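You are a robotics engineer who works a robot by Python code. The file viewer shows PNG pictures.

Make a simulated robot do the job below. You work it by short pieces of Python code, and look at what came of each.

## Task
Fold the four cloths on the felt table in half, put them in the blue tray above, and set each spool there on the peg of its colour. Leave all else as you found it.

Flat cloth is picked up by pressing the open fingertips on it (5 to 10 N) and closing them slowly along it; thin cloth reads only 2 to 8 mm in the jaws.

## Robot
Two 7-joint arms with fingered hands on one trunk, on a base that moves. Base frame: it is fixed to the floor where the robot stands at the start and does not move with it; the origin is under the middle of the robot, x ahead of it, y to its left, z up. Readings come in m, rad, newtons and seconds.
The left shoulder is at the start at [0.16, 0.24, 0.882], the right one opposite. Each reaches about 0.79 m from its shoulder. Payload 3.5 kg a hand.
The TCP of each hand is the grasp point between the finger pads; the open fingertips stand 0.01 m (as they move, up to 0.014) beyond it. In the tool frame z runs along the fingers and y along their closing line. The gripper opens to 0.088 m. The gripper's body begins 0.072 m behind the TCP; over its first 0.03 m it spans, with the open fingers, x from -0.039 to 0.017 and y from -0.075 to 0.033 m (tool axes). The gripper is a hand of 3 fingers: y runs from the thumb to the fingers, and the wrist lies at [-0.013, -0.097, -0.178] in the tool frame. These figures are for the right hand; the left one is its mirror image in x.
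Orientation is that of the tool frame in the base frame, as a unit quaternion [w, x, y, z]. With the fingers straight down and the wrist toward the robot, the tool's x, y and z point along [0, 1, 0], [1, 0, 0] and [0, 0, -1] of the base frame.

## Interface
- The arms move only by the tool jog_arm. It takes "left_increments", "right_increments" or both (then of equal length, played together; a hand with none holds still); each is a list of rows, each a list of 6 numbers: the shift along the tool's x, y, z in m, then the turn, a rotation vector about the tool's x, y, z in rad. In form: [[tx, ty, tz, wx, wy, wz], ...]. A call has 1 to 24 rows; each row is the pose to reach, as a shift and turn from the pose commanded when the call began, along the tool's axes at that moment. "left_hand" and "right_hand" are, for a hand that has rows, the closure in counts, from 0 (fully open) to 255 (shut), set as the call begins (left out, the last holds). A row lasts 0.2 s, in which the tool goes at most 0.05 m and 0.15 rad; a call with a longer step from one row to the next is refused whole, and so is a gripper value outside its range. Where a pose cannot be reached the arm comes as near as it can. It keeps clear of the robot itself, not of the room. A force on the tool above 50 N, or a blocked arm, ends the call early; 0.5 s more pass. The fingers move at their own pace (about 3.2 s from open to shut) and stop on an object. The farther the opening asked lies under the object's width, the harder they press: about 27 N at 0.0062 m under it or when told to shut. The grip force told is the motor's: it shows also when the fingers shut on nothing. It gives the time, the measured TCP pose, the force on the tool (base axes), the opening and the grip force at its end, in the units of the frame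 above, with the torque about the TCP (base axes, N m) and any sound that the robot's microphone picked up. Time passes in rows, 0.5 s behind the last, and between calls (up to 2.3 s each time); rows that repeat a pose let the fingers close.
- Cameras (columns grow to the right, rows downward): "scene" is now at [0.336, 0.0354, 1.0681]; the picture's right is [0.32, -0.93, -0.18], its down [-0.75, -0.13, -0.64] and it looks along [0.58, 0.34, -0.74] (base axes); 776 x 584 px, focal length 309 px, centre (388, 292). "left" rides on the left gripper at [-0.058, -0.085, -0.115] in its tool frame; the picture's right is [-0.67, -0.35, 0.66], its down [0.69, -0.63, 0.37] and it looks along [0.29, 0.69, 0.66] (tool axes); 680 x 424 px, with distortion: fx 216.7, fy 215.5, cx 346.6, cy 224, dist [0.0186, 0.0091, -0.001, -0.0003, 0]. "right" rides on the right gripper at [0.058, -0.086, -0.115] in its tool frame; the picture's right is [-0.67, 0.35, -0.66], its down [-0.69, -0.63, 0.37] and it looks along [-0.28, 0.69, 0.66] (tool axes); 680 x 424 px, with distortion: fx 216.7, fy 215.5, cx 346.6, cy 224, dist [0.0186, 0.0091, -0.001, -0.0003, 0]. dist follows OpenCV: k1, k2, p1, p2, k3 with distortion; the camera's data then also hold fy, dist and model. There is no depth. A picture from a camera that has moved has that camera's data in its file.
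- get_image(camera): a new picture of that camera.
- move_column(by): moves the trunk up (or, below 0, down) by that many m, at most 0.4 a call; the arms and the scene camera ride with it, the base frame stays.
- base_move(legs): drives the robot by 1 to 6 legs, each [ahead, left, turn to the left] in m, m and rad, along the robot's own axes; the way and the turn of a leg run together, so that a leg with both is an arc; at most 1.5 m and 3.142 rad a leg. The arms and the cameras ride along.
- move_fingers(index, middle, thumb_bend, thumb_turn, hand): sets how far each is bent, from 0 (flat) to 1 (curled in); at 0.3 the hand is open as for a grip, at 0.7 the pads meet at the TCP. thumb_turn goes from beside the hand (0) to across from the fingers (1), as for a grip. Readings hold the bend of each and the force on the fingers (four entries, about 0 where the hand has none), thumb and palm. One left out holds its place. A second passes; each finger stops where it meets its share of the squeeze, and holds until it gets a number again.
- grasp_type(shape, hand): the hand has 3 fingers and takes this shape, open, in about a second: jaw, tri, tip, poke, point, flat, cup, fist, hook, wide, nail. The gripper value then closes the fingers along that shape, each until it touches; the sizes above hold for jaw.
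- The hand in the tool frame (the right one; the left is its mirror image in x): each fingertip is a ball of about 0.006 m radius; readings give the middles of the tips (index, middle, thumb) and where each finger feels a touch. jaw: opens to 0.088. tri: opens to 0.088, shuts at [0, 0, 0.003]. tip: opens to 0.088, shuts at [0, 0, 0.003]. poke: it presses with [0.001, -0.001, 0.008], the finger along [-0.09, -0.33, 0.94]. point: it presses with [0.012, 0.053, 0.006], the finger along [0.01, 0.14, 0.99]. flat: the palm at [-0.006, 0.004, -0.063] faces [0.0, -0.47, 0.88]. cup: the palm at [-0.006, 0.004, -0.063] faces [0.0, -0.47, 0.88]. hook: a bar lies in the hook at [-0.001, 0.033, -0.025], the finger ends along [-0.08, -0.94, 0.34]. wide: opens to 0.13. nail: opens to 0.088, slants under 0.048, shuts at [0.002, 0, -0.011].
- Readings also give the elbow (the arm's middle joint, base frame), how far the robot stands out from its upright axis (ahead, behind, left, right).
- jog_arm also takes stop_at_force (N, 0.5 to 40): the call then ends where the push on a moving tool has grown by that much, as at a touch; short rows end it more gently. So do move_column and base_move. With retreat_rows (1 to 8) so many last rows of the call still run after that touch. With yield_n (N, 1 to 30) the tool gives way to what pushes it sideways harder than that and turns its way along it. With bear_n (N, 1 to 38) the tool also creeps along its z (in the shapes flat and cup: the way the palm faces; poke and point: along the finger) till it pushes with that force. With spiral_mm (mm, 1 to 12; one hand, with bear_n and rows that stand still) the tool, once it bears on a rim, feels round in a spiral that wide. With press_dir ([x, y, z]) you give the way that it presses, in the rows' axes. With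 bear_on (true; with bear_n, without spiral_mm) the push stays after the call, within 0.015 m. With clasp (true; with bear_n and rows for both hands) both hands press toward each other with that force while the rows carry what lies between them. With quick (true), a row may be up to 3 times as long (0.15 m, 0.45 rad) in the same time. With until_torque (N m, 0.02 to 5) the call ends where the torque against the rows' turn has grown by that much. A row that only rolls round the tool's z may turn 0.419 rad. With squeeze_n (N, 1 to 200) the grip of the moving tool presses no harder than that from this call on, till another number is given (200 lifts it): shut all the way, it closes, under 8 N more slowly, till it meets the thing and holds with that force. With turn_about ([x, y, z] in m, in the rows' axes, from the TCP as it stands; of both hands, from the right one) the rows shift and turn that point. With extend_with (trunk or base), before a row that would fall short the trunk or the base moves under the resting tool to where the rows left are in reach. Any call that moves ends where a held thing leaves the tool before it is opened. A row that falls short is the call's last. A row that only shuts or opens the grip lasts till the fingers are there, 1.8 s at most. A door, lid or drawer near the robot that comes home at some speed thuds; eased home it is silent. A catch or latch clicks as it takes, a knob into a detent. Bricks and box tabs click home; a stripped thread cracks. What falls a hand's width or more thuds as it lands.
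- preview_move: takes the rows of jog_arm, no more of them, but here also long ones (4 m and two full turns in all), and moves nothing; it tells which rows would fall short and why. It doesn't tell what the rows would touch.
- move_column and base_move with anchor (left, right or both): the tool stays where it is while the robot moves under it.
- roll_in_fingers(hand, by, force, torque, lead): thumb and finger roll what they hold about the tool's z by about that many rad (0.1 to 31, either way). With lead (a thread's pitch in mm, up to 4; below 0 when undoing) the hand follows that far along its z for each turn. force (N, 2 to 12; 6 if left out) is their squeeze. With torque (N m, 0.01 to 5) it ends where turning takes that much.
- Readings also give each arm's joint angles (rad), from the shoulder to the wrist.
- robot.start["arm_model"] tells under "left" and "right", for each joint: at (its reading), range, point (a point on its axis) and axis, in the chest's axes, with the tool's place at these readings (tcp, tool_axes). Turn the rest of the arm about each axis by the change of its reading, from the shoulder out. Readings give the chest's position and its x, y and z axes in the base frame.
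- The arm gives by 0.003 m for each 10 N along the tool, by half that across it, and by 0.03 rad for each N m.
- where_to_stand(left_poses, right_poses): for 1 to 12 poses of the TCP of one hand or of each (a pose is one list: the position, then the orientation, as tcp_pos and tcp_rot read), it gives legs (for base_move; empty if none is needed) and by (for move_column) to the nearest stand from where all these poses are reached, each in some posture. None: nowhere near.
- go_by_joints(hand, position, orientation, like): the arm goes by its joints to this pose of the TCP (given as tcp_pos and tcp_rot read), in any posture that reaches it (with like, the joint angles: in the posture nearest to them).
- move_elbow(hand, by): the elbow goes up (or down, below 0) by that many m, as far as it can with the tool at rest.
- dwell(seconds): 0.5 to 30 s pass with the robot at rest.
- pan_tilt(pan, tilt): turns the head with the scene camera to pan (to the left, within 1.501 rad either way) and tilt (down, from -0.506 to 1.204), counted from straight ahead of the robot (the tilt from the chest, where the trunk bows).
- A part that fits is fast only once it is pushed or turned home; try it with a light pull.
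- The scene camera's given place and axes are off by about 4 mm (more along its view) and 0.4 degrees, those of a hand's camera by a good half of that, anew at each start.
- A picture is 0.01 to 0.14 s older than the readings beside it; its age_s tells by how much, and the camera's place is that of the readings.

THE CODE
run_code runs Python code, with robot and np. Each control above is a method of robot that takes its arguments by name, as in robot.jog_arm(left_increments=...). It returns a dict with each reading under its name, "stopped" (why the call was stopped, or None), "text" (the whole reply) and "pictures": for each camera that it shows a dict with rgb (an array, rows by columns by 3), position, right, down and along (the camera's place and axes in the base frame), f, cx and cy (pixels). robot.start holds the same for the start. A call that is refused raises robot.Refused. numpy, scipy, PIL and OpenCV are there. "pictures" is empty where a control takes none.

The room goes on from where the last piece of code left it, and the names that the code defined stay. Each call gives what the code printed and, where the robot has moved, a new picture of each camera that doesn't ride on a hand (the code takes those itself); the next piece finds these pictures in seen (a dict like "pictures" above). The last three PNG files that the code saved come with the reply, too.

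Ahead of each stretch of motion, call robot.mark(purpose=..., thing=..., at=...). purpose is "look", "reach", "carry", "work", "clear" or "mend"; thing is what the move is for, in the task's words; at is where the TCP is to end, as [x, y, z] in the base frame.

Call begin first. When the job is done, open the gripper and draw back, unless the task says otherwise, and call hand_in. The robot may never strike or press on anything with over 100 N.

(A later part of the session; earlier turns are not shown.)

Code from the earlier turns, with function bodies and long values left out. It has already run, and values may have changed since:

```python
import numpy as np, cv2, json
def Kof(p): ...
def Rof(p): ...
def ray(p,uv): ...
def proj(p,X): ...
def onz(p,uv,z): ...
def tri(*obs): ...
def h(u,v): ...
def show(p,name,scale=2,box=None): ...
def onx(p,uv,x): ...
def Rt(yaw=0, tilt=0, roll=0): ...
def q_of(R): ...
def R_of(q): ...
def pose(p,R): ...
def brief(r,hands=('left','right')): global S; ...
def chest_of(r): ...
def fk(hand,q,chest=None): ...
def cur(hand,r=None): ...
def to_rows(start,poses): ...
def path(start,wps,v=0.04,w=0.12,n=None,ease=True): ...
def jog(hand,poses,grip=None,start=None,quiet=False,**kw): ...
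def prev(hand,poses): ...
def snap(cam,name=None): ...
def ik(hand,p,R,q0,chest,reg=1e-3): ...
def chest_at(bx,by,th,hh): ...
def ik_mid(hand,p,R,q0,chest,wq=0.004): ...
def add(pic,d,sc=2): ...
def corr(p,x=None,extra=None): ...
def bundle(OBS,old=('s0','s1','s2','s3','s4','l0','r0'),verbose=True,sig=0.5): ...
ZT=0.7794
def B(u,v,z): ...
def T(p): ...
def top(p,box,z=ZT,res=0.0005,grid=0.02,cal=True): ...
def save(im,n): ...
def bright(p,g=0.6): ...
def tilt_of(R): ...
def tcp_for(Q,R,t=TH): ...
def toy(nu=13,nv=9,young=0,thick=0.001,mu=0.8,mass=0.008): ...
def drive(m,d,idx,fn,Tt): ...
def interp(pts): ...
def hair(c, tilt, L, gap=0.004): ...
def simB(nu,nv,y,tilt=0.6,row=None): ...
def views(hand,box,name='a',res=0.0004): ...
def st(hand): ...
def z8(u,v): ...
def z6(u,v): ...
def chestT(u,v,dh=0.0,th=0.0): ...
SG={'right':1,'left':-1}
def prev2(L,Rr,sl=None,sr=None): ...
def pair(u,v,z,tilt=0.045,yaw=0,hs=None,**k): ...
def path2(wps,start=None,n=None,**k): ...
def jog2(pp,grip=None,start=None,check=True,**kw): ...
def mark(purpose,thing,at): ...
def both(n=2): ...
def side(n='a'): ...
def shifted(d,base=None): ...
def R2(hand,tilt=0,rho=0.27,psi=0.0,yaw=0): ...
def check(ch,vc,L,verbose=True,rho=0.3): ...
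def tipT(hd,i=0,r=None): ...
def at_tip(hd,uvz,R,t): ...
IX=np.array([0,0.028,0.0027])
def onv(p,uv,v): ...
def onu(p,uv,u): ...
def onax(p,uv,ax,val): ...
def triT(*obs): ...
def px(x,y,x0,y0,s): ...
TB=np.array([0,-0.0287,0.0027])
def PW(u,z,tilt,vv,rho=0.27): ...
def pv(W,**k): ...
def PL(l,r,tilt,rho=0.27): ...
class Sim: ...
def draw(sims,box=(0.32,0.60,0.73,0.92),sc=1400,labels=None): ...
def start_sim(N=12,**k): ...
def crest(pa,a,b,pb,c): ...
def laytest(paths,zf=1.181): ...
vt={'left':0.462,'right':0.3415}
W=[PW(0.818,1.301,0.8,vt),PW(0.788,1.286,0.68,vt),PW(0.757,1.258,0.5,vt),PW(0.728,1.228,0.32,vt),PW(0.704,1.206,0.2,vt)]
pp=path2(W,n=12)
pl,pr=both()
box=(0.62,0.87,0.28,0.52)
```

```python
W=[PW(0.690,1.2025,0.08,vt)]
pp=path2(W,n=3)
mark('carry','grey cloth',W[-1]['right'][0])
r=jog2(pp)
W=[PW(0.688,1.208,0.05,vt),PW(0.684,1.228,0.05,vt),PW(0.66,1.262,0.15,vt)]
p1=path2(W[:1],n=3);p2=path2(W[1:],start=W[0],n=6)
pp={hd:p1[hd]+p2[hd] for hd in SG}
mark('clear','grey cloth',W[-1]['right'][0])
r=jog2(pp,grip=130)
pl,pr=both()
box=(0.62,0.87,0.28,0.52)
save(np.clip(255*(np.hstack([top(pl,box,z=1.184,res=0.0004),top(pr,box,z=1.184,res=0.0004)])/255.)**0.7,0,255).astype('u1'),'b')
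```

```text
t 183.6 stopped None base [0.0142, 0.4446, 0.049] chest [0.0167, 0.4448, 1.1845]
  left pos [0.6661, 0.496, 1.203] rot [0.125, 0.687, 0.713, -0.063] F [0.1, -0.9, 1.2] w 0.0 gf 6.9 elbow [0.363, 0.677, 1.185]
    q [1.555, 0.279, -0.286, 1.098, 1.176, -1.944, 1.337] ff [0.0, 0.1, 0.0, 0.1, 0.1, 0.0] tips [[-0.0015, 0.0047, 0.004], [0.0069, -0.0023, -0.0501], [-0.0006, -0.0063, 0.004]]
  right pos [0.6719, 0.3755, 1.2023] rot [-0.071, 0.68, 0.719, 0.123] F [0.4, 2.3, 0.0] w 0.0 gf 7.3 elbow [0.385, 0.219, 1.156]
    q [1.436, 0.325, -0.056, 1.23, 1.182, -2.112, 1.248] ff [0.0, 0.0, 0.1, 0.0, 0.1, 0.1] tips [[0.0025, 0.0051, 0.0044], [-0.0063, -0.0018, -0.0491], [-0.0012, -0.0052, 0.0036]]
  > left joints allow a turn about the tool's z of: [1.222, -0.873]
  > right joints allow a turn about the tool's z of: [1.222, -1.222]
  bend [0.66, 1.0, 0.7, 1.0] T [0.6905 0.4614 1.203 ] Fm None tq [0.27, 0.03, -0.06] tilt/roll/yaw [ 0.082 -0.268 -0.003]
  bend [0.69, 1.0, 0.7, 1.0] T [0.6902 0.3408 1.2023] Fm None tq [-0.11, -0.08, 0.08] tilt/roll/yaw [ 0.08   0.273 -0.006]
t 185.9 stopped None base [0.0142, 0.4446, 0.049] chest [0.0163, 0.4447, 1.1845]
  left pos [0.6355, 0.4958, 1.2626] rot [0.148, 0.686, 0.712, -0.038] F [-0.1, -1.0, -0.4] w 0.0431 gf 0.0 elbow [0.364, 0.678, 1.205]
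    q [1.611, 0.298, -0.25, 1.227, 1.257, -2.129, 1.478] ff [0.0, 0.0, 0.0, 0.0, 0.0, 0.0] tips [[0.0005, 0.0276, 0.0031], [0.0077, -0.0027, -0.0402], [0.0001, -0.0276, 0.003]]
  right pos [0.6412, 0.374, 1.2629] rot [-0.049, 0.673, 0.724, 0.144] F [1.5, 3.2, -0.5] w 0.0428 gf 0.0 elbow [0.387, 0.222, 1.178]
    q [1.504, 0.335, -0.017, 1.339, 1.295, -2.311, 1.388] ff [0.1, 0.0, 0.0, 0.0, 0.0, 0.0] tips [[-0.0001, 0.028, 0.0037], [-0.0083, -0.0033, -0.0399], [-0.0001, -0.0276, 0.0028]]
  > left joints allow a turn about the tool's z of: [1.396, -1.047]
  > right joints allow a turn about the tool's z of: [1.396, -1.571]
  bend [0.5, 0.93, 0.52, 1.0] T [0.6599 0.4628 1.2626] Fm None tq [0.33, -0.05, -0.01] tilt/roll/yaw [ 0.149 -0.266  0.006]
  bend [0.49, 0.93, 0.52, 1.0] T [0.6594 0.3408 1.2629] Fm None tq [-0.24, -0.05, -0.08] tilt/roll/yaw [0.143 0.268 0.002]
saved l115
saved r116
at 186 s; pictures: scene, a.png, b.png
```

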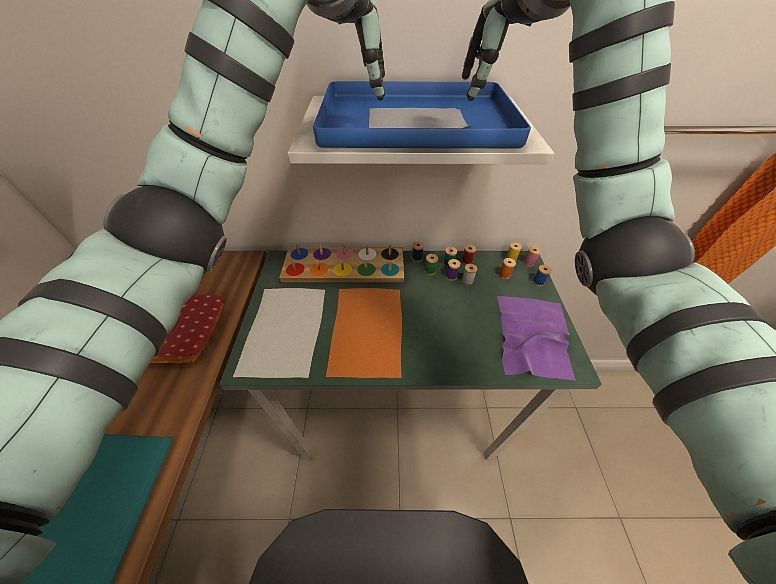

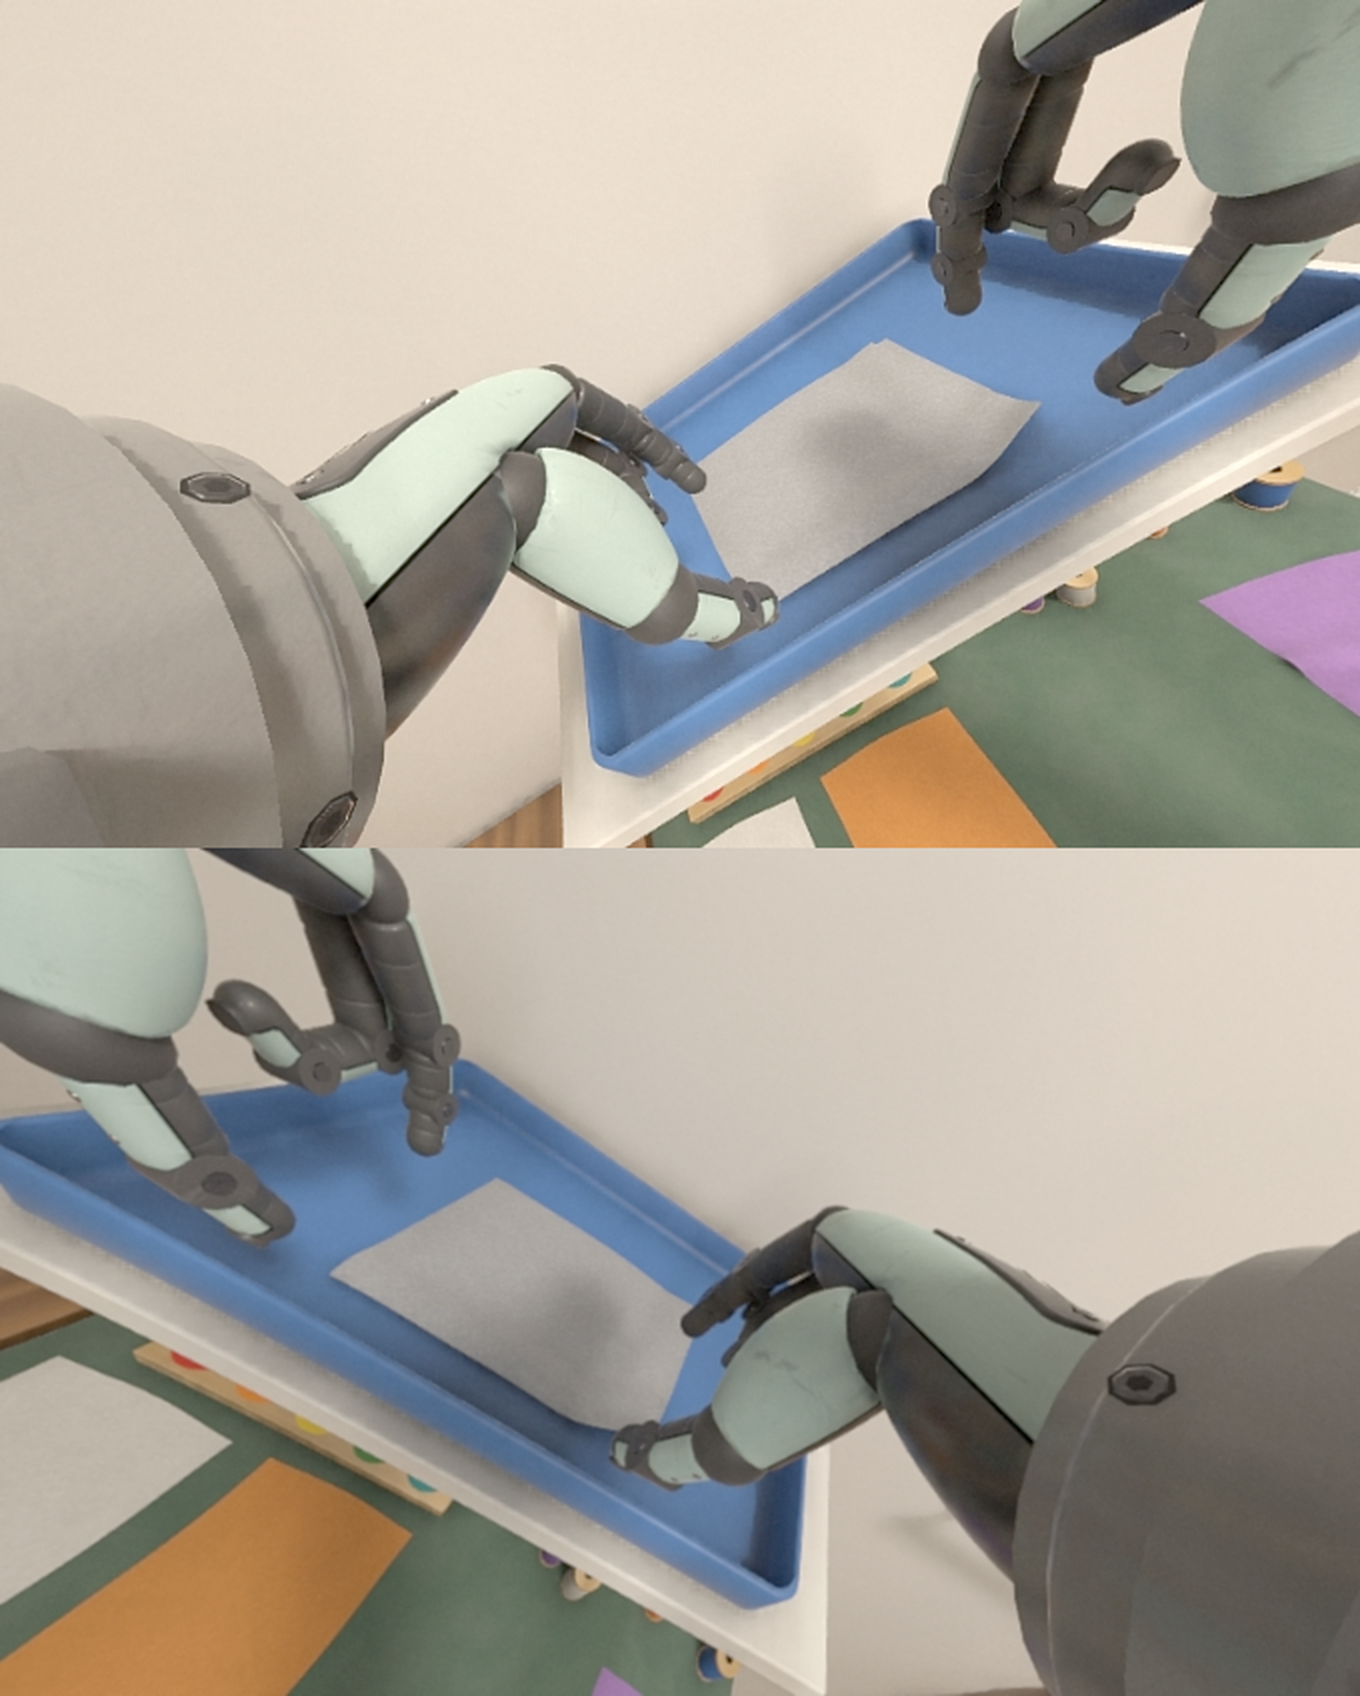

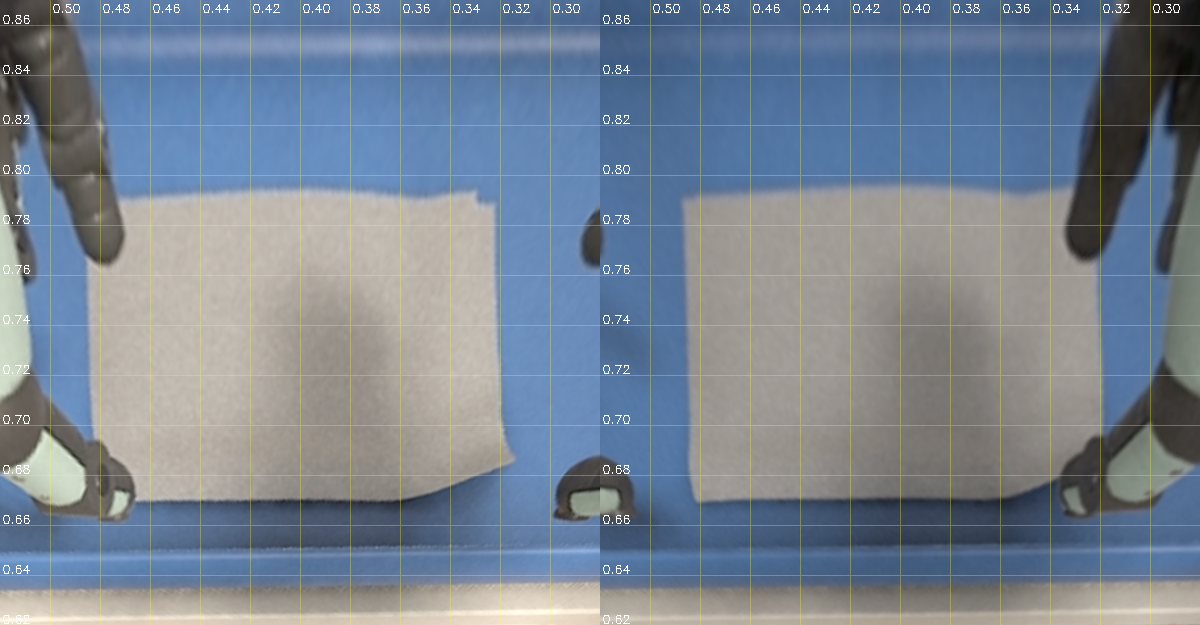

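```python
def foldtest(paths,cases=((0.018,1.0,0.018,'sin'),(0.024,1.2,0.018,'sin'),(0.020,1.4,0.012,'lin'),(0.020,1.2,0.022,'lin'),(0.022,1.2,0.008,'sin'))):
    rows=[]
    for wps in paths:
        L=[];lab=[]
        for c,mu,stub,law in cases:
            s=Sim([complex(0.44-stub+0.248-0.248*i/12,0.7806) for i in range(13)],c=c,mu=mu,law=law);s.stub=stub;s.grip=(0.44,0.7806,1.57)
            s.run([(0.44,0.79,1.1)],0.3,0.1)
            s.run([(u+0.0035*np.sin(t),z-0.0035*np.cos(t),t) for u,z,t in wps],4.0);s.free();L.append(s);lab.append('%.3f %.1f %.3f'%(c,mu,stub))
        rows.append(draw(L,box=(0.39,0.61,0.74,0.83),labels=lab,sc=1500))
    save(np.vstack(rows),'b')
foldtest([[(0.395,0.825,0.92),(0.356,0.872,0.55),(0.395,0.897,0.2),(0.465,0.868,-0.22),(0.510,0.815,-0.5),(0.527,0.801,-0.6)],
          [(0.395,0.825,0.92),(0.356,0.872,0.55),(0.395,0.895,0.2),(0.455,0.866,-0.22),(0.500,0.820,-0.5),(0.527,0.801,-0.6)],
          [(0.395,0.825,0.92),(0.356,0.872,0.55),(0.395,0.890,0.2),(0.450,0.860,-0.22),(0.495,0.818,-0.5),(0.520,0.801,-0.6)],
          [(0.395,0.825,0.92),(0.362,0.872,0.55),(0.400,0.895,0.2),(0.465,0.866,-0.22),(0.510,0.820,-0.5),(0.535,0.801,-0.6)],
          [(0.395,0.825,0.92),(0.368,0.872,0.55),(0.405,0.895,0.2),(0.470,0.866,-0.22),(0.515,0.820,-0.5),(0.540,0.801,-0.6)],
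          [(0.395,0.825,0.92),(0.368,0.872,0.55),(0.405,0.895,0.2),(0.480,0.866,-0.22),(0.525,0.820,-0.5),(0.545,0.801,-0.6)]])
```

```text
at 186 s; pictures: b.png
```

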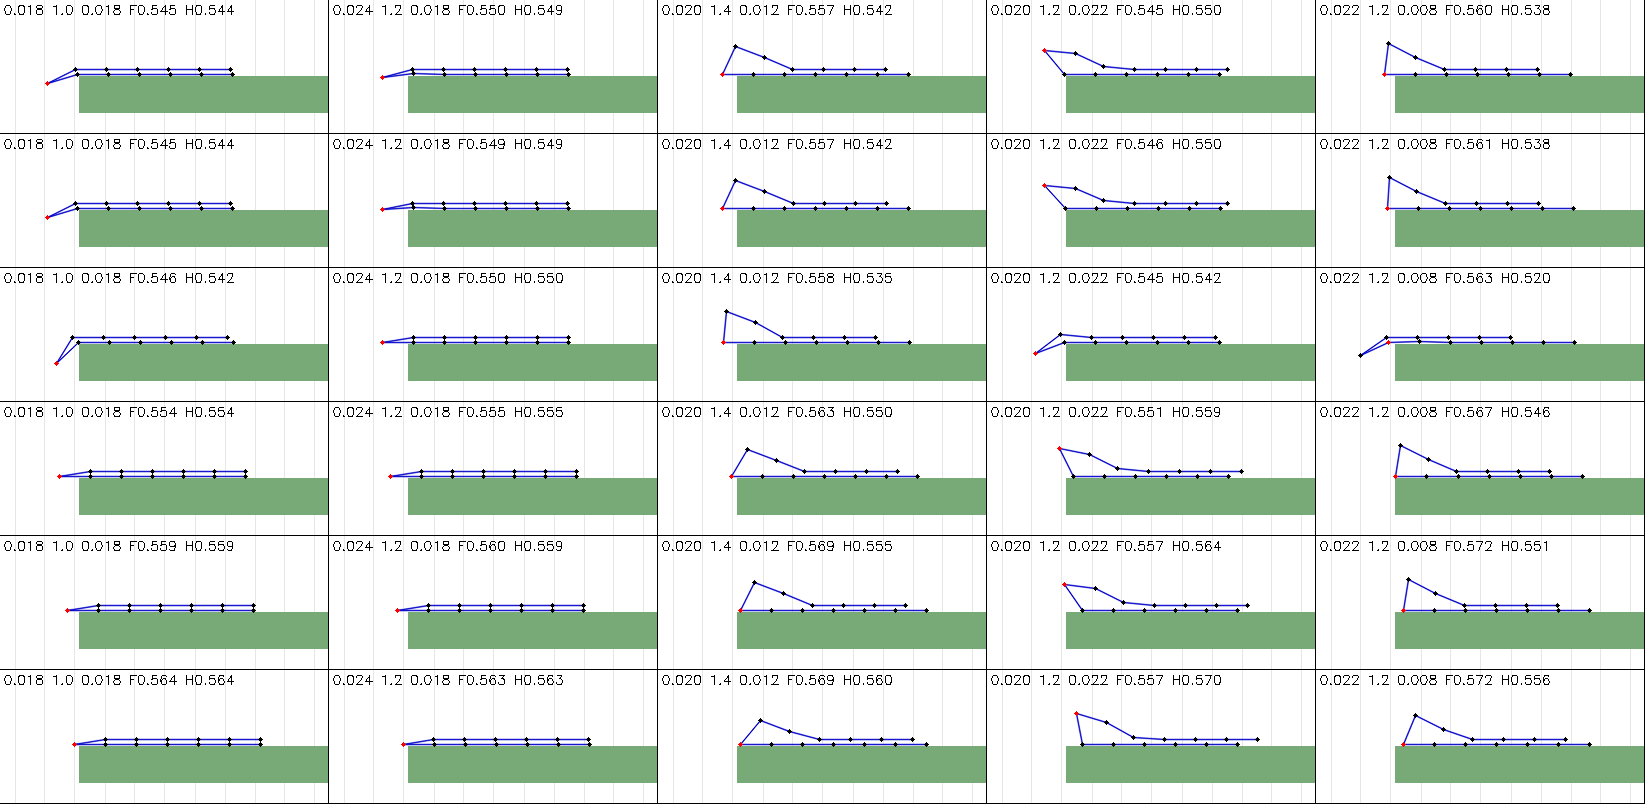

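```python
ps=snap('scene')
save(top(ps,(0.42,0.74,0.38,0.82)),'b')
vv={'left':0.559,'right':0.439}
vm={'left':0.50,'right':0.38}
w1={hd:at_tip(hd,(0.499,vv[hd],0.793),R2(hd,-0.1),IX) for hd in SG}
W=[PW(0.575,1.25,0.25,{'left':0.475,'right':0.355}),PW(0.525,1.14,0.25,vm),PW(0.482,0.90,0.0,vv),w1]
print(pv(W,v=0.04))
pp=path2(W,v=0.04)
for hd in SG: pp[hd].append(pp[hd][-1])
for p,R in pp['right']: print(np.round(T(p),3),end=' ')
```

```text
saved s117
(17, 'ok')
[0.632 0.344 1.262] [0.604 0.349 1.258] [0.58  0.354 1.252] [0.561 0.36  1.238] [0.545 0.367 1.207] [0.532 0.374 1.167] [0.522 0.383 1.129] [0.513 0.393 1.092] [0.505 0.405 1.054] [0.499 0.418 1.017] [0.493 0.428 0.98 ] [0.488 0.435 0.944] [0.483 0.439 0.909] [0.479 0.439 0.878] [0.476 0.439 0.848] [0.473 0.439 0.822] [0.471 0.438 0.798] [0.471 0.438 0.798]
at 186 s; pictures: scene, b.png
```

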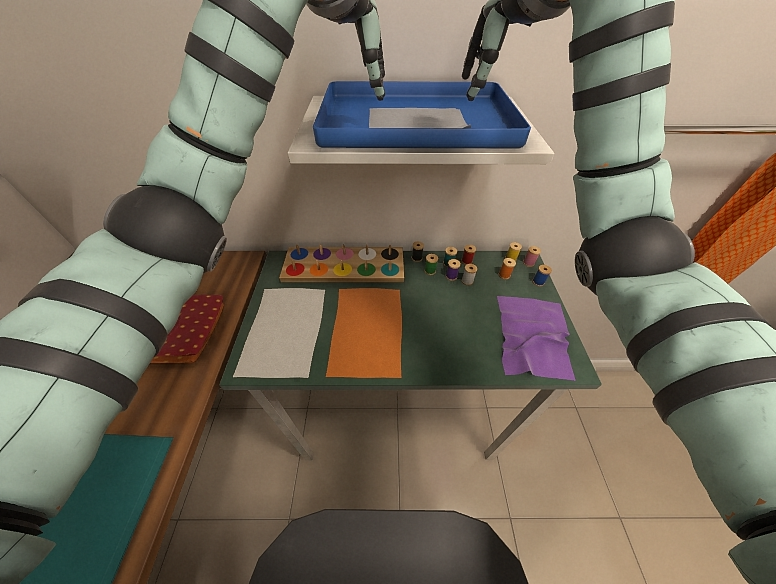

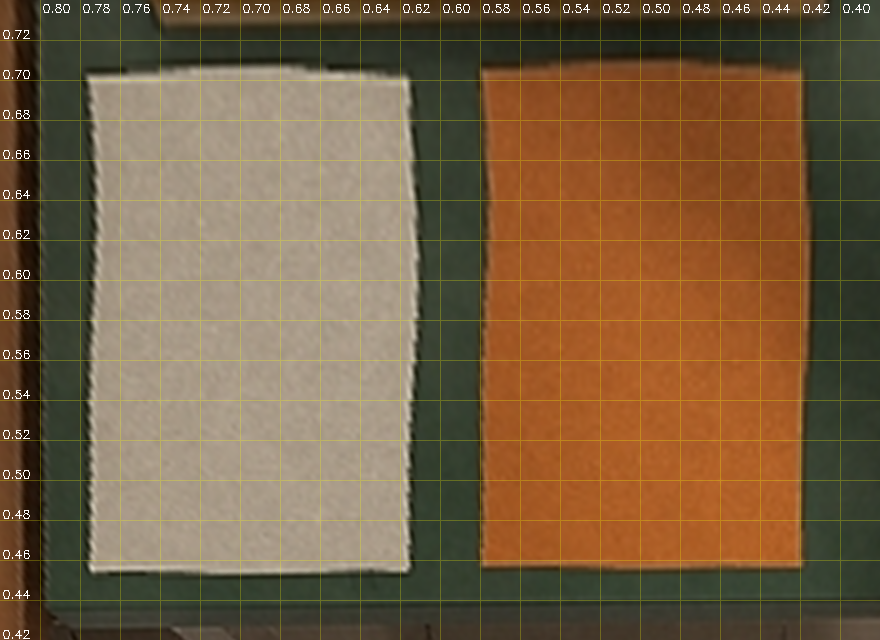

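```python
def soft(pp,f=0.25):
    for hd in pp:
        a,b=pp[hd][-2],pp[hd][-1]
        pp[hd]=pp[hd][:-1]+[(b[0]+f*(a[0]-b[0]),b[1]),b]
    return pp
def drag(dd,thing,n=None,dv=None,N=4):
    pp={}
    n=n or max(5,int(np.ceil(max(abs(dd[hd]) for hd in SG)/0.0062)))
    for hd in SG:
        p,R=cur(hd); p=p+B(0,0,0.7895-tipT(hd,0)[2])
        rows=[(p,R)]*3
        for i in range(1,n+1):
            u=i/n; u=0.6*u+0.4*(0.5-0.5*np.cos(np.pi*u))
            rows.append((p+B(dd[hd]*u,(dv[hd] if dv else 0)*u,0),R))
        pp[hd]=rows
    mark('work',thing,pp['right'][-1][0])
    r=jog2(pp,bear_n=N)
    for hd in SG: print(hd,tipT(hd,0),tipT(hd,2))
def tops(box,cams=('left','right','scene'),z=ZT,res=0.0005,name='b'):
    ps=[snap(c) for c in cams]
    save(np.clip(255*(np.hstack([top(p,box,z=z,res=res) for p in ps])/255.)**0.7,0,255).astype('u1'),name); return ps
pp=soft(path2(W,v=0.04))
mark('reach','orange cloth',w1['right'][0])
r=jog2(pp)
for hd in SG: print(hd,tipT(hd,0),tipT(hd,2))
drag({hd:0.4555-tipT(hd,0)[0] for hd in SG},'orange cloth')
pl,pr,ps=tops((0.38,0.72,0.38,0.62))
show(np.hstack([bright(pl)[110:230,430:580],bright(pr)[110:230,100:250]]),'a',5)
```

```text
t 190.5 stopped None base [0.0141, 0.4446, 0.049] chest [0.0145, 0.4454, 1.1846]
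  left pos [0.4416, 0.5835, 0.7994] rot [0.064, 0.679, 0.72, -0.13] F [0.4, 0.5, 0.7] w 0.0433 gf 0.0 elbow [0.139, 0.8189, 0.926]
    q [0.349, 0.515, -0.56, 1.96, 0.799, -1.524, 1.342] ff [0.1, 0.1, 0.1, 0.1, 0.0, 0.0] tips [[0.0005, 0.0276, 0.0031], [0.0077, -0.0027, -0.0402], [0.0001, -0.0276, 0.003]]
  right pos [0.451, 0.4616, 0.7967] rot [-0.128, 0.687, 0.713, 0.057] F [0.4, 2.4, 1.3] w 0.0428 gf 0.1 elbow [0.243, 0.143, 0.941]
    q [0.609, 0.386, -0.883, 1.808, 0.703, -1.574, 1.693] ff [0.0, 0.0, 0.0, 0.0, 0.0, 0.0] tips [[-0.0001, 0.028, 0.0037], [-0.0083, -0.0033, -0.0399], [-0.0001, -0.0276, 0.0028]]
  > left joints allow a turn about the tool's z of: [5.061, -1.047]
  > right joints allow a turn about the tool's z of: [0.873, -1.047]
  bend [0.5, 0.93, 0.52, 1.0] T [0.4708 0.5602 0.7994] Fm None tq [0.03, 0.12, -0.08] tilt/roll/yaw [-0.1   -0.272 -0.006]
  bend [0.49, 0.93, 0.52, 1.0] T [0.4739 0.438  0.7967] Fm None tq [-0.25, -0.15, 0.03] tilt/roll/yaw [-0.095  0.264 -0.001]
right [0.5015 0.4388 0.7905] [0.4462 0.4387 0.7966]
left [0.4979 0.5597 0.7935] [0.443  0.5597 0.7993]
t 193.2 stopped None base [0.0142, 0.4446, 0.049] chest [0.0141, 0.4452, 1.1846]
  left pos [0.4, 0.5803, 0.7929] rot [0.066, 0.678, 0.72, -0.129] F [2.6, -0.4, 5.1] w 0.0449 gf 0.0 elbow [0.103, 0.823, 0.918]
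    q [0.236, 0.525, -0.585, 2.08, 0.723, -1.534, 1.375] ff [0.5, 0.0, 0.0, 0.0, 0.1, 0.0] tips [[0.0005, 0.0276, 0.0031], [0.0077, -0.0027, -0.0402], [0.0001, -0.0276, 0.003]]
  right pos [0.406, 0.4604, 0.7931] rot [-0.126, 0.687, 0.713, 0.061] F [4.7, 1.7, 4.7] w 0.0459 gf 0.1 elbow [0.213, 0.137, 0.924]
    q [0.503, 0.386, -0.918, 1.941, 0.628, -1.651, 1.756] ff [0.3, 0.0, 0.1, 0.0, 0.0, 0.0] tips [[-0.0002, 0.0284, 0.0038], [-0.0083, -0.0033, -0.0399], [-0.0001, -0.0276, 0.0028]]
  > left_touch: [[0.004, 0.0299, 0.0089], -, -]
  > left joints allow a turn about the tool's z of: [5.061, -1.047]
  > right joints allow a turn about the tool's z of: [0.698, -1.222]
  bend [0.49, 0.93, 0.52, 1.0] T [0.4291 0.5592 0.7929] Fm None tq [0.25, -0.17, -0.04] tilt/roll/yaw [-0.097 -0.274 -0.004]
  bend [0.48, 0.93, 0.52, 1.0] T [0.4289 0.4391 0.7931] Fm None tq [-0.07, -0.18, 0.1] tilt/roll/yaw [-0.086  0.267 -0.002]
right [0.4569 0.4399 0.7869] [0.4012 0.4398 0.7928]
left [0.4562 0.5587 0.7871] [0.4013 0.5586 0.7927]
saved l118
saved r119
saved s120
at 194 s; pictures: scene, b.png, a.png
```

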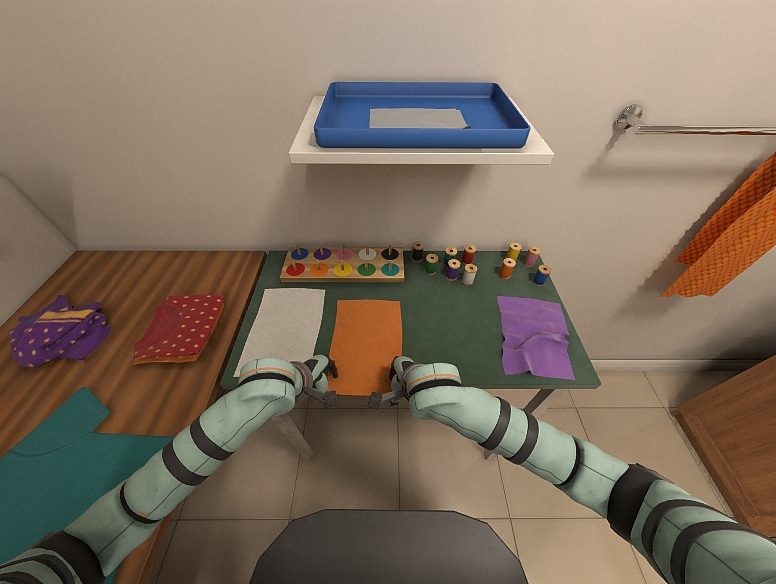

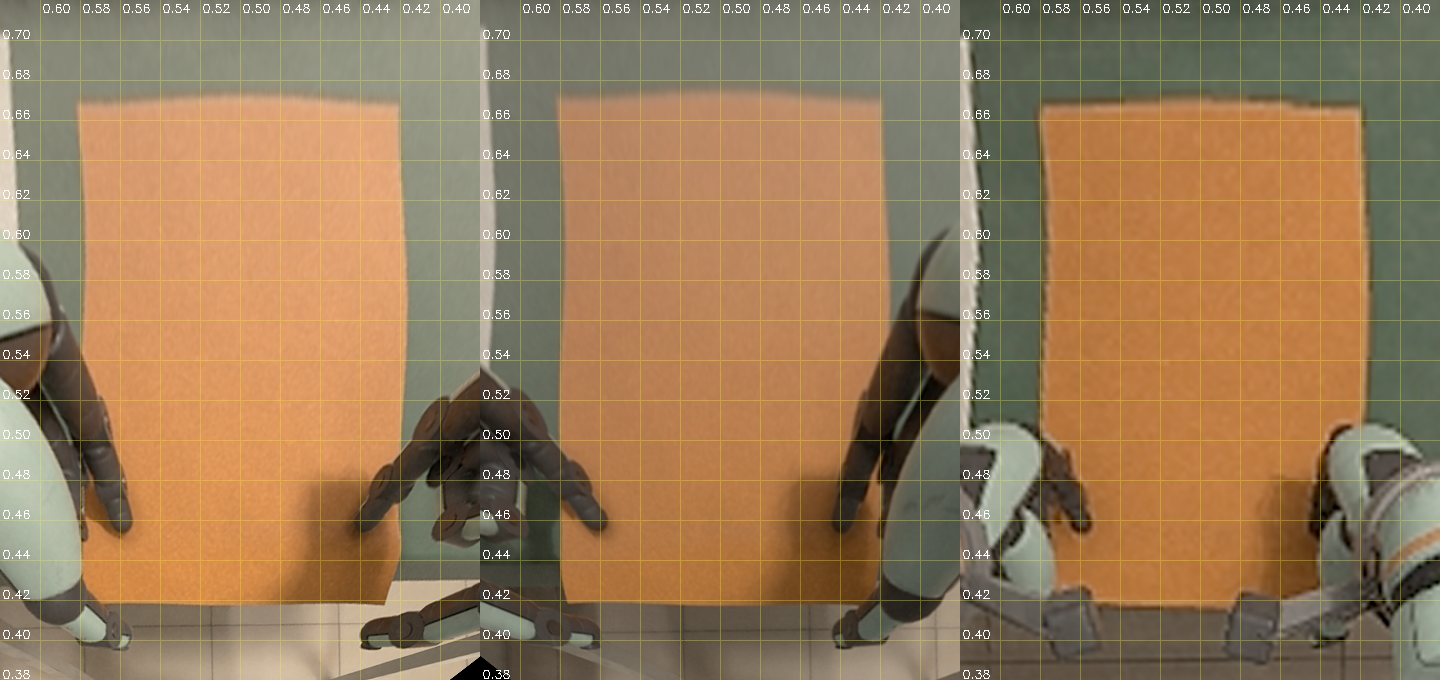

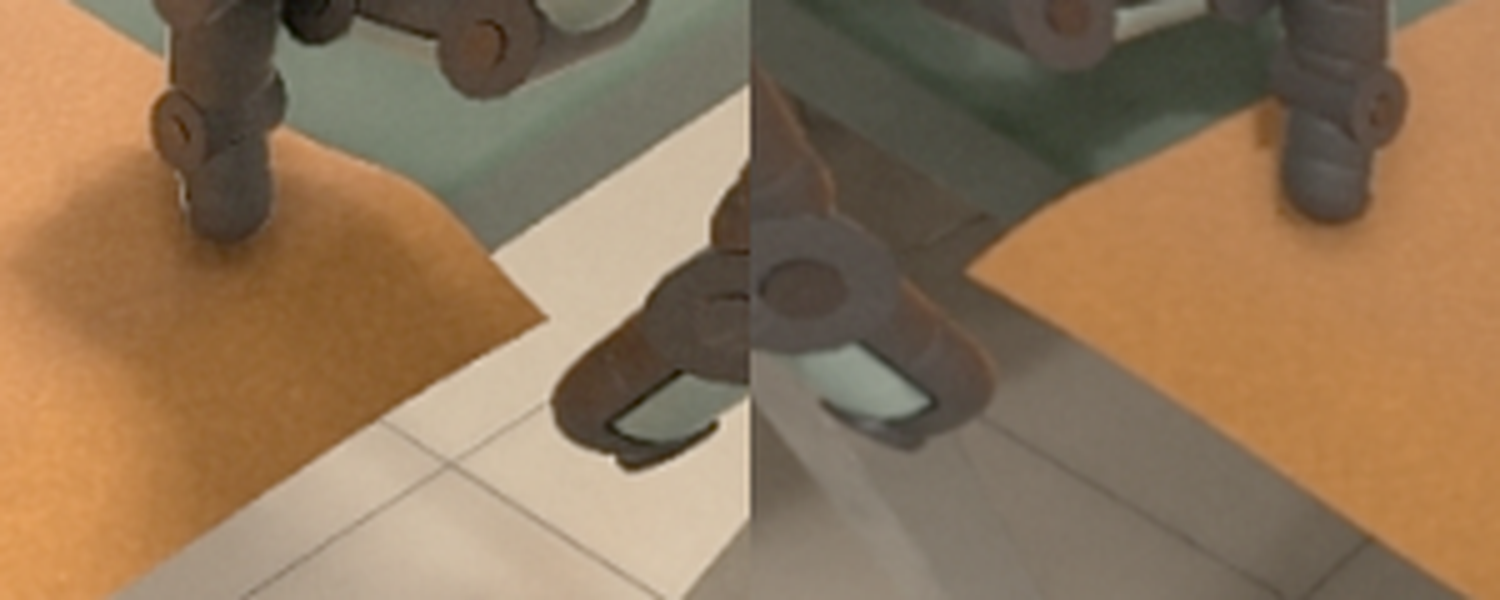

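```python
def pivot(vv,thing,ui=0.454):
    W=[{hd:at_tip(hd,(ui,vv[hd],0.7935),R2(hd,0.1),IX) for hd in SG},
       {hd:at_tip(hd,(0.454,vv[hd],0.7945),R2(hd,0.55),IX) for hd in SG},
       {hd:at_tip(hd,(0.456,vv[hd],0.794),R2(hd,1.0),IX) for hd in SG},
       {hd:at_tip(hd,(0.431,vv[hd],0.748),R2(hd,1.1),TB) for hd in SG}]
    pp=path2(W,w=0.11)
    mark('reach',thing,B(0.4375,vv['right'],0.792))
    r=jog2(pp)
    for hd in SG: print(hd,tipT(hd,0),tipT(hd,2))
def pinch(vv,u=0.4375,z=0.792):
    pp=path2([PW(u,z,1.1,vv)],n=3)
    for hd in SG: pp[hd]+=[pp[hd][-1]]*10
    r=jog2(pp,grip=255,squeeze_n=7)
    for hd in SG: print(hd,tipT(hd,0),tipT(hd,2))
def sides(n='a',sc=5):
    a=snap('left');b=snap('right');im=np.hstack([bright(a)[110:230,430:580],bright(b)[110:230,100:250]]);show(im,n,sc);return a,b
pivot(vv,'orange cloth')
pl,pr=sides('a')
```

```text
t 196.7 stopped None base [0.0141, 0.4446, 0.049] chest [0.0135, 0.4454, 1.1842]
  left pos [0.4117, 0.5814, 0.7732] rot [0.436, 0.636, 0.564, 0.295] F [-1.5, -2.1, -0.9] w 0.0423 gf 0.1 elbow [0.008, 0.784, 0.897]
    q [-0.059, 0.394, -0.73, 1.581, -1.963, -0.845, 2.766] ff [0.1, 0.1, 0.1, 0.0, 0.0, 0.1] tips [[0.0002, 0.0277, 0.0027], [0.0077, -0.0027, -0.0402], [0.0001, -0.0276, 0.003]]
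  right pos [0.4171, 0.4603, 0.7723] rot [0.269, 0.531, 0.665, 0.45] F [1.7, 2.2, 0.6] w 0.0416 gf 0.1 elbow [0.162, 0.143, 0.901]
    q [0.37, 0.346, -1.333, 1.442, -1.178, -1.422, 2.606] ff [0.0, 0.1, 0.0, 0.1, 0.0, 0.0] tips [[0.0002, 0.0266, 0.0032], [-0.0083, -0.0033, -0.0399], [-0.0001, -0.0276, 0.0028]]
  > left joints allow a turn about the tool's z of: [2.618, -1.047]
  > right joints allow a turn about the tool's z of: [0.698, -2.967]
  bend [0.5, 0.93, 0.52, 1.0] T [0.4408 0.5597 0.7732] Fm None tq [0.13, -0.03, 0.26] tilt/roll/yaw [ 1.092 -0.117 -0.015]
  bend [0.51, 0.93, 0.52, 1.0] T [0.44   0.4384 0.7723] Fm None tq [0.24, -0.14, 0.01] tilt/roll/yaw [1.087 0.121 0.014]
right [0.4551 0.4397 0.7944] [0.4296 0.4389 0.7466]
left [0.4559 0.5589 0.7966] [0.4307 0.5591 0.7474]
saved l121
saved r122
at 197 s; pictures: scene, a.png
```

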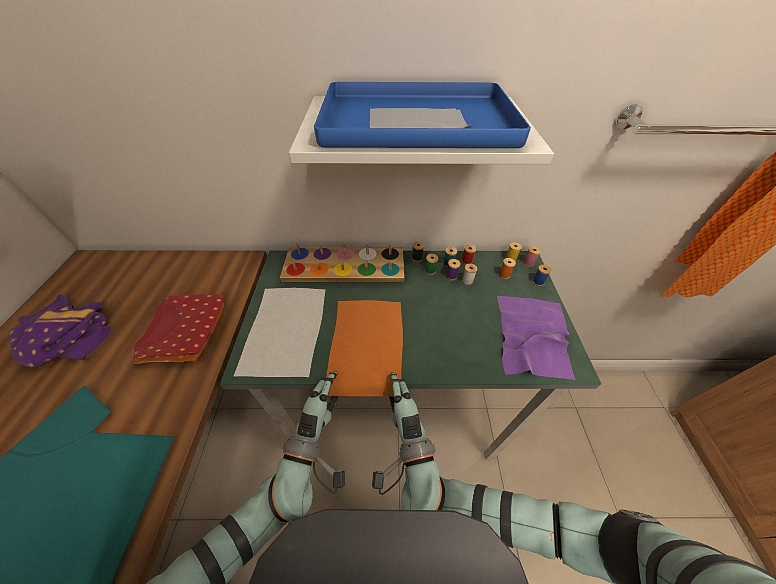

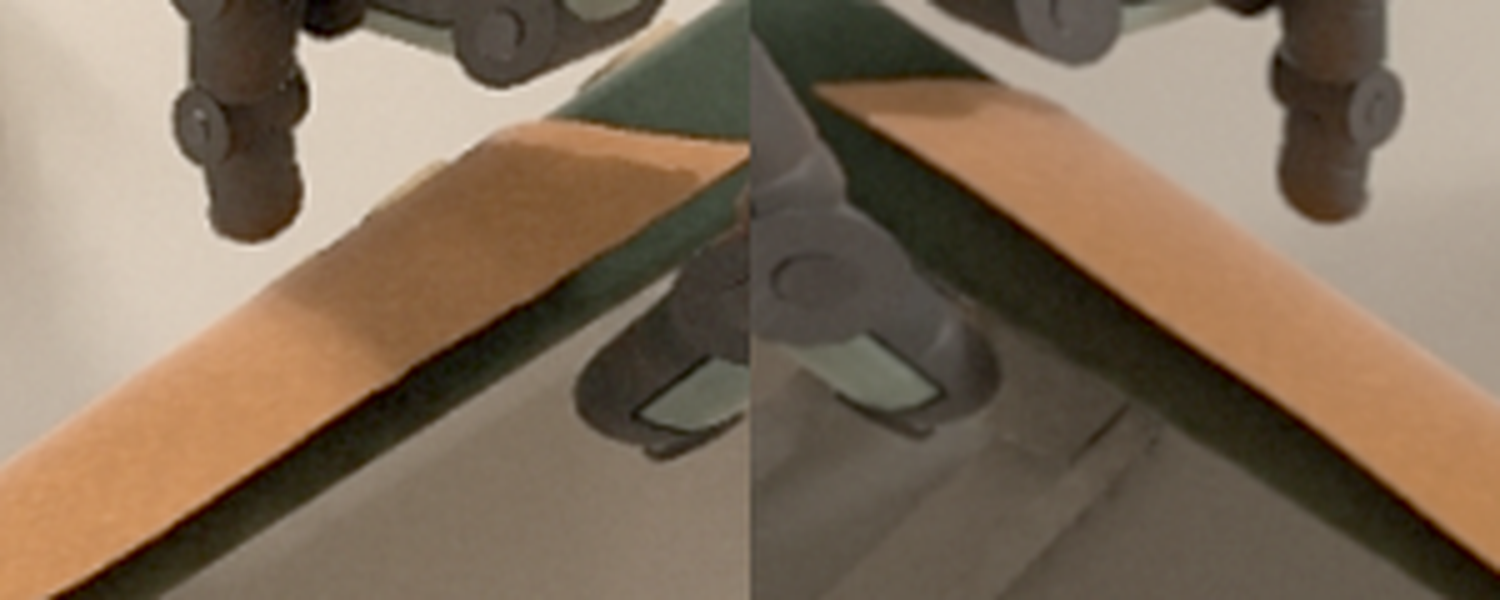

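```python
pinch(vv)
pl,pr=sides('a')
print(pv([PW(0.395,0.825,0.92,vv),PW(0.354,0.870,0.6,vv),PW(0.395,0.896,0.2,vv),PW(0.46,0.867,-0.22,vv),PW(0.505,0.818,-0.5,vv),PW(0.524,0.801,-0.6,vv)],n=24))
```

```text
t 199.8 stopped None base [0.0141, 0.4446, 0.049] chest [0.0118, 0.4449, 1.1842]
  left pos [0.406, 0.5799, 0.7924] rot [0.44, 0.631, 0.566, 0.297] F [-6.9, -4.0, -0.7] w 0.0 gf 7.7 elbow [-0.002, 0.785, 0.898]
    q [-0.091, 0.401, -0.717, 1.665, -1.943, -0.815, 2.705] ff [0.0, 0.0, 0.0, 0.0, 5.1, 0.0] tips [[-0.0001, 0.0031, 0.0032], [0.0076, -0.0034, -0.0462], [-0.0004, -0.0083, 0.0041]]
  right pos [0.4132, 0.4604, 0.7917] rot [0.275, 0.531, 0.659, 0.456] F [1.1, 3.6, -0.6] w 0.0 gf 6.7 elbow [0.16, 0.138, 0.901]
    q [0.361, 0.363, -1.323, 1.518, -1.173, -1.429, 2.552] ff [0.0, 0.0, 0.1, 0.0, 2.5, 0.0] tips [[0.0037, 0.002, 0.003], [-0.0068, -0.0033, -0.0465], [0.0007, -0.0066, 0.0042]]
  > left_touch: [-, -, [0.0039, -0.0096, 0.0105]]
  > right_touch: [-, -, [-0.0051, -0.0093, 0.0101]]
  > left joints allow a turn about the tool's z of: [2.618, -0.873]
  > right joints allow a turn about the tool's z of: [0.873, -2.967]
  bend [0.7, 0.98, 0.7, 1.0] T [0.435  0.5584 0.7924] Fm [-5.37, -3.38, -0.89] tq [0.23, -0.11, 0.51] tilt/roll/yaw [ 1.1   -0.124  0.01 ]
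  bend [0.7, 0.99, 0.7, 1.0] T [0.4361 0.4387 0.7917] Fm [2.01, 3.76, -0.5] tq [0.27, -0.28, -0.24] tilt/roll/yaw [ 1.104  0.122 -0.006]
right [0.4387 0.4431 0.7926] [0.4366 0.4405 0.7841]
left [0.4392 0.5575 0.7938] [0.4347 0.5569 0.7833]
saved l123
saved r124
(24, 'ok')
at 200 s; pictures: scene, a.png
```

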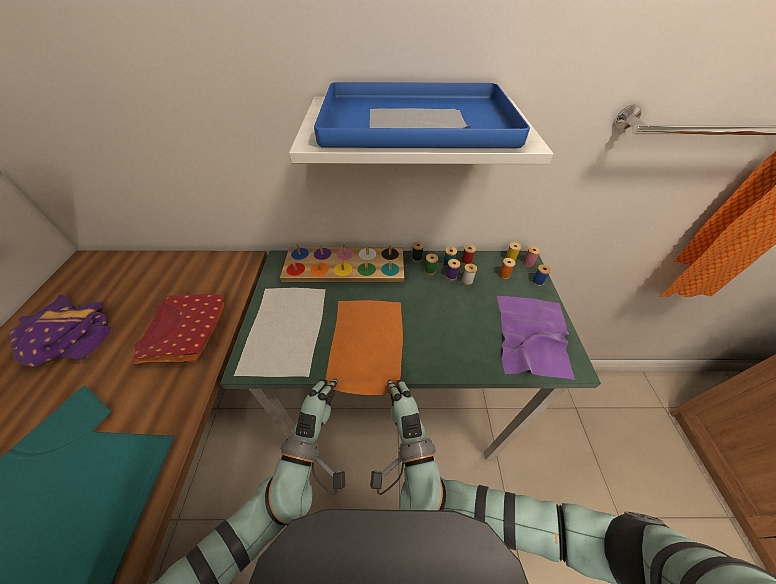

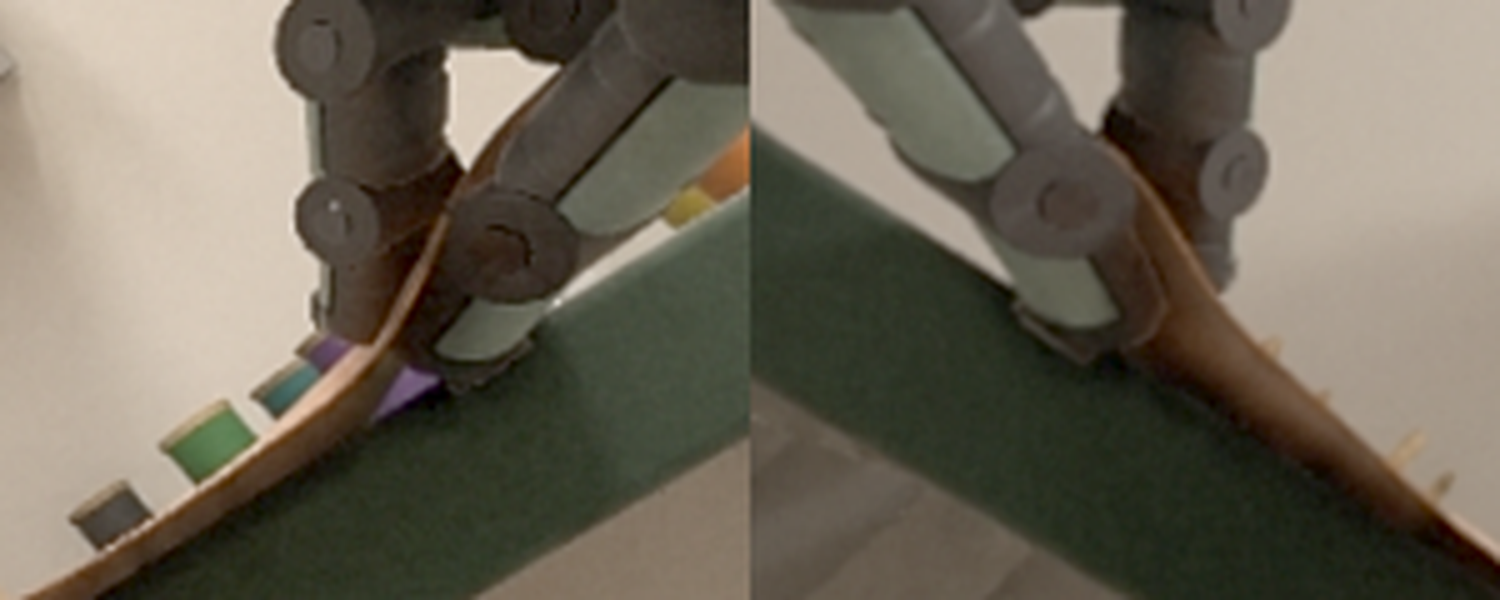

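```python
W=[PW(0.395,0.825,0.92,vv),PW(0.354,0.870,0.6,vv)]
pp=path2(W,n=8)
mark('work','orange cloth',W[-1]['right'][0])
r=jog2(pp)
ps,=tops((0.38,0.62,0.38,0.62),cams=('scene',),res=0.0004)
pl,pr=both()
```

```text
t 202.8 stopped None base [0.0141, 0.4446, 0.049] chest [0.0123, 0.4452, 1.1845]
  left pos [0.3269, 0.5765, 0.8702] rot [0.296, 0.682, 0.657, 0.125] F [0.2, -4.8, -0.3] w 0.0 gf 3.4 elbow [-0.082, 0.796, 0.926]
    q [-0.353, 0.463, -0.646, 2.414, -0.457, -0.787, 1.208] ff [0.0, 0.0, 0.0, 0.0, 0.0, 0.1] tips [[-0.0007, 0.0045, 0.0037], [0.0072, -0.0029, -0.048], [0.0006, -0.0057, 0.0041]]
  right pos [0.3315, 0.4568, 0.8707] rot [0.108, 0.622, 0.715, 0.301] F [2.1, 5.6, -1.1] w 0.0 gf 3.1 elbow [0.113, 0.11, 0.899]
    q [0.195, 0.433, -1.223, 2.258, -0.466, -1.518, 1.82] ff [0.1, 0.0, 0.1, 0.0, 0.0, 0.0] tips [[0.0015, 0.0029, 0.0034], [-0.0068, -0.0021, -0.0489], [-0.0023, -0.0052, 0.0048]]
  > left joints allow a turn about the tool's z of: [3.665, -0.524]
  > right joints allow a turn about the tool's z of: [0.524, -2.967]
  bend [0.67, 1.0, 0.23, 1.0] T [0.3559 0.5591 0.8702] Fm None tq [0.34, -0.05, 0.36] tilt/roll/yaw [ 0.604 -0.22  -0.004]
  bend [0.68, 1.0, 0.7, 1.0] T [0.3544 0.4393 0.8707] Fm None tq [0.01, -0.24, -0.19] tilt/roll/yaw [0.6   0.222 0.004]
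saved s125
saved l126
saved r127
at 203 s; pictures: scene, b.png, a.png
```

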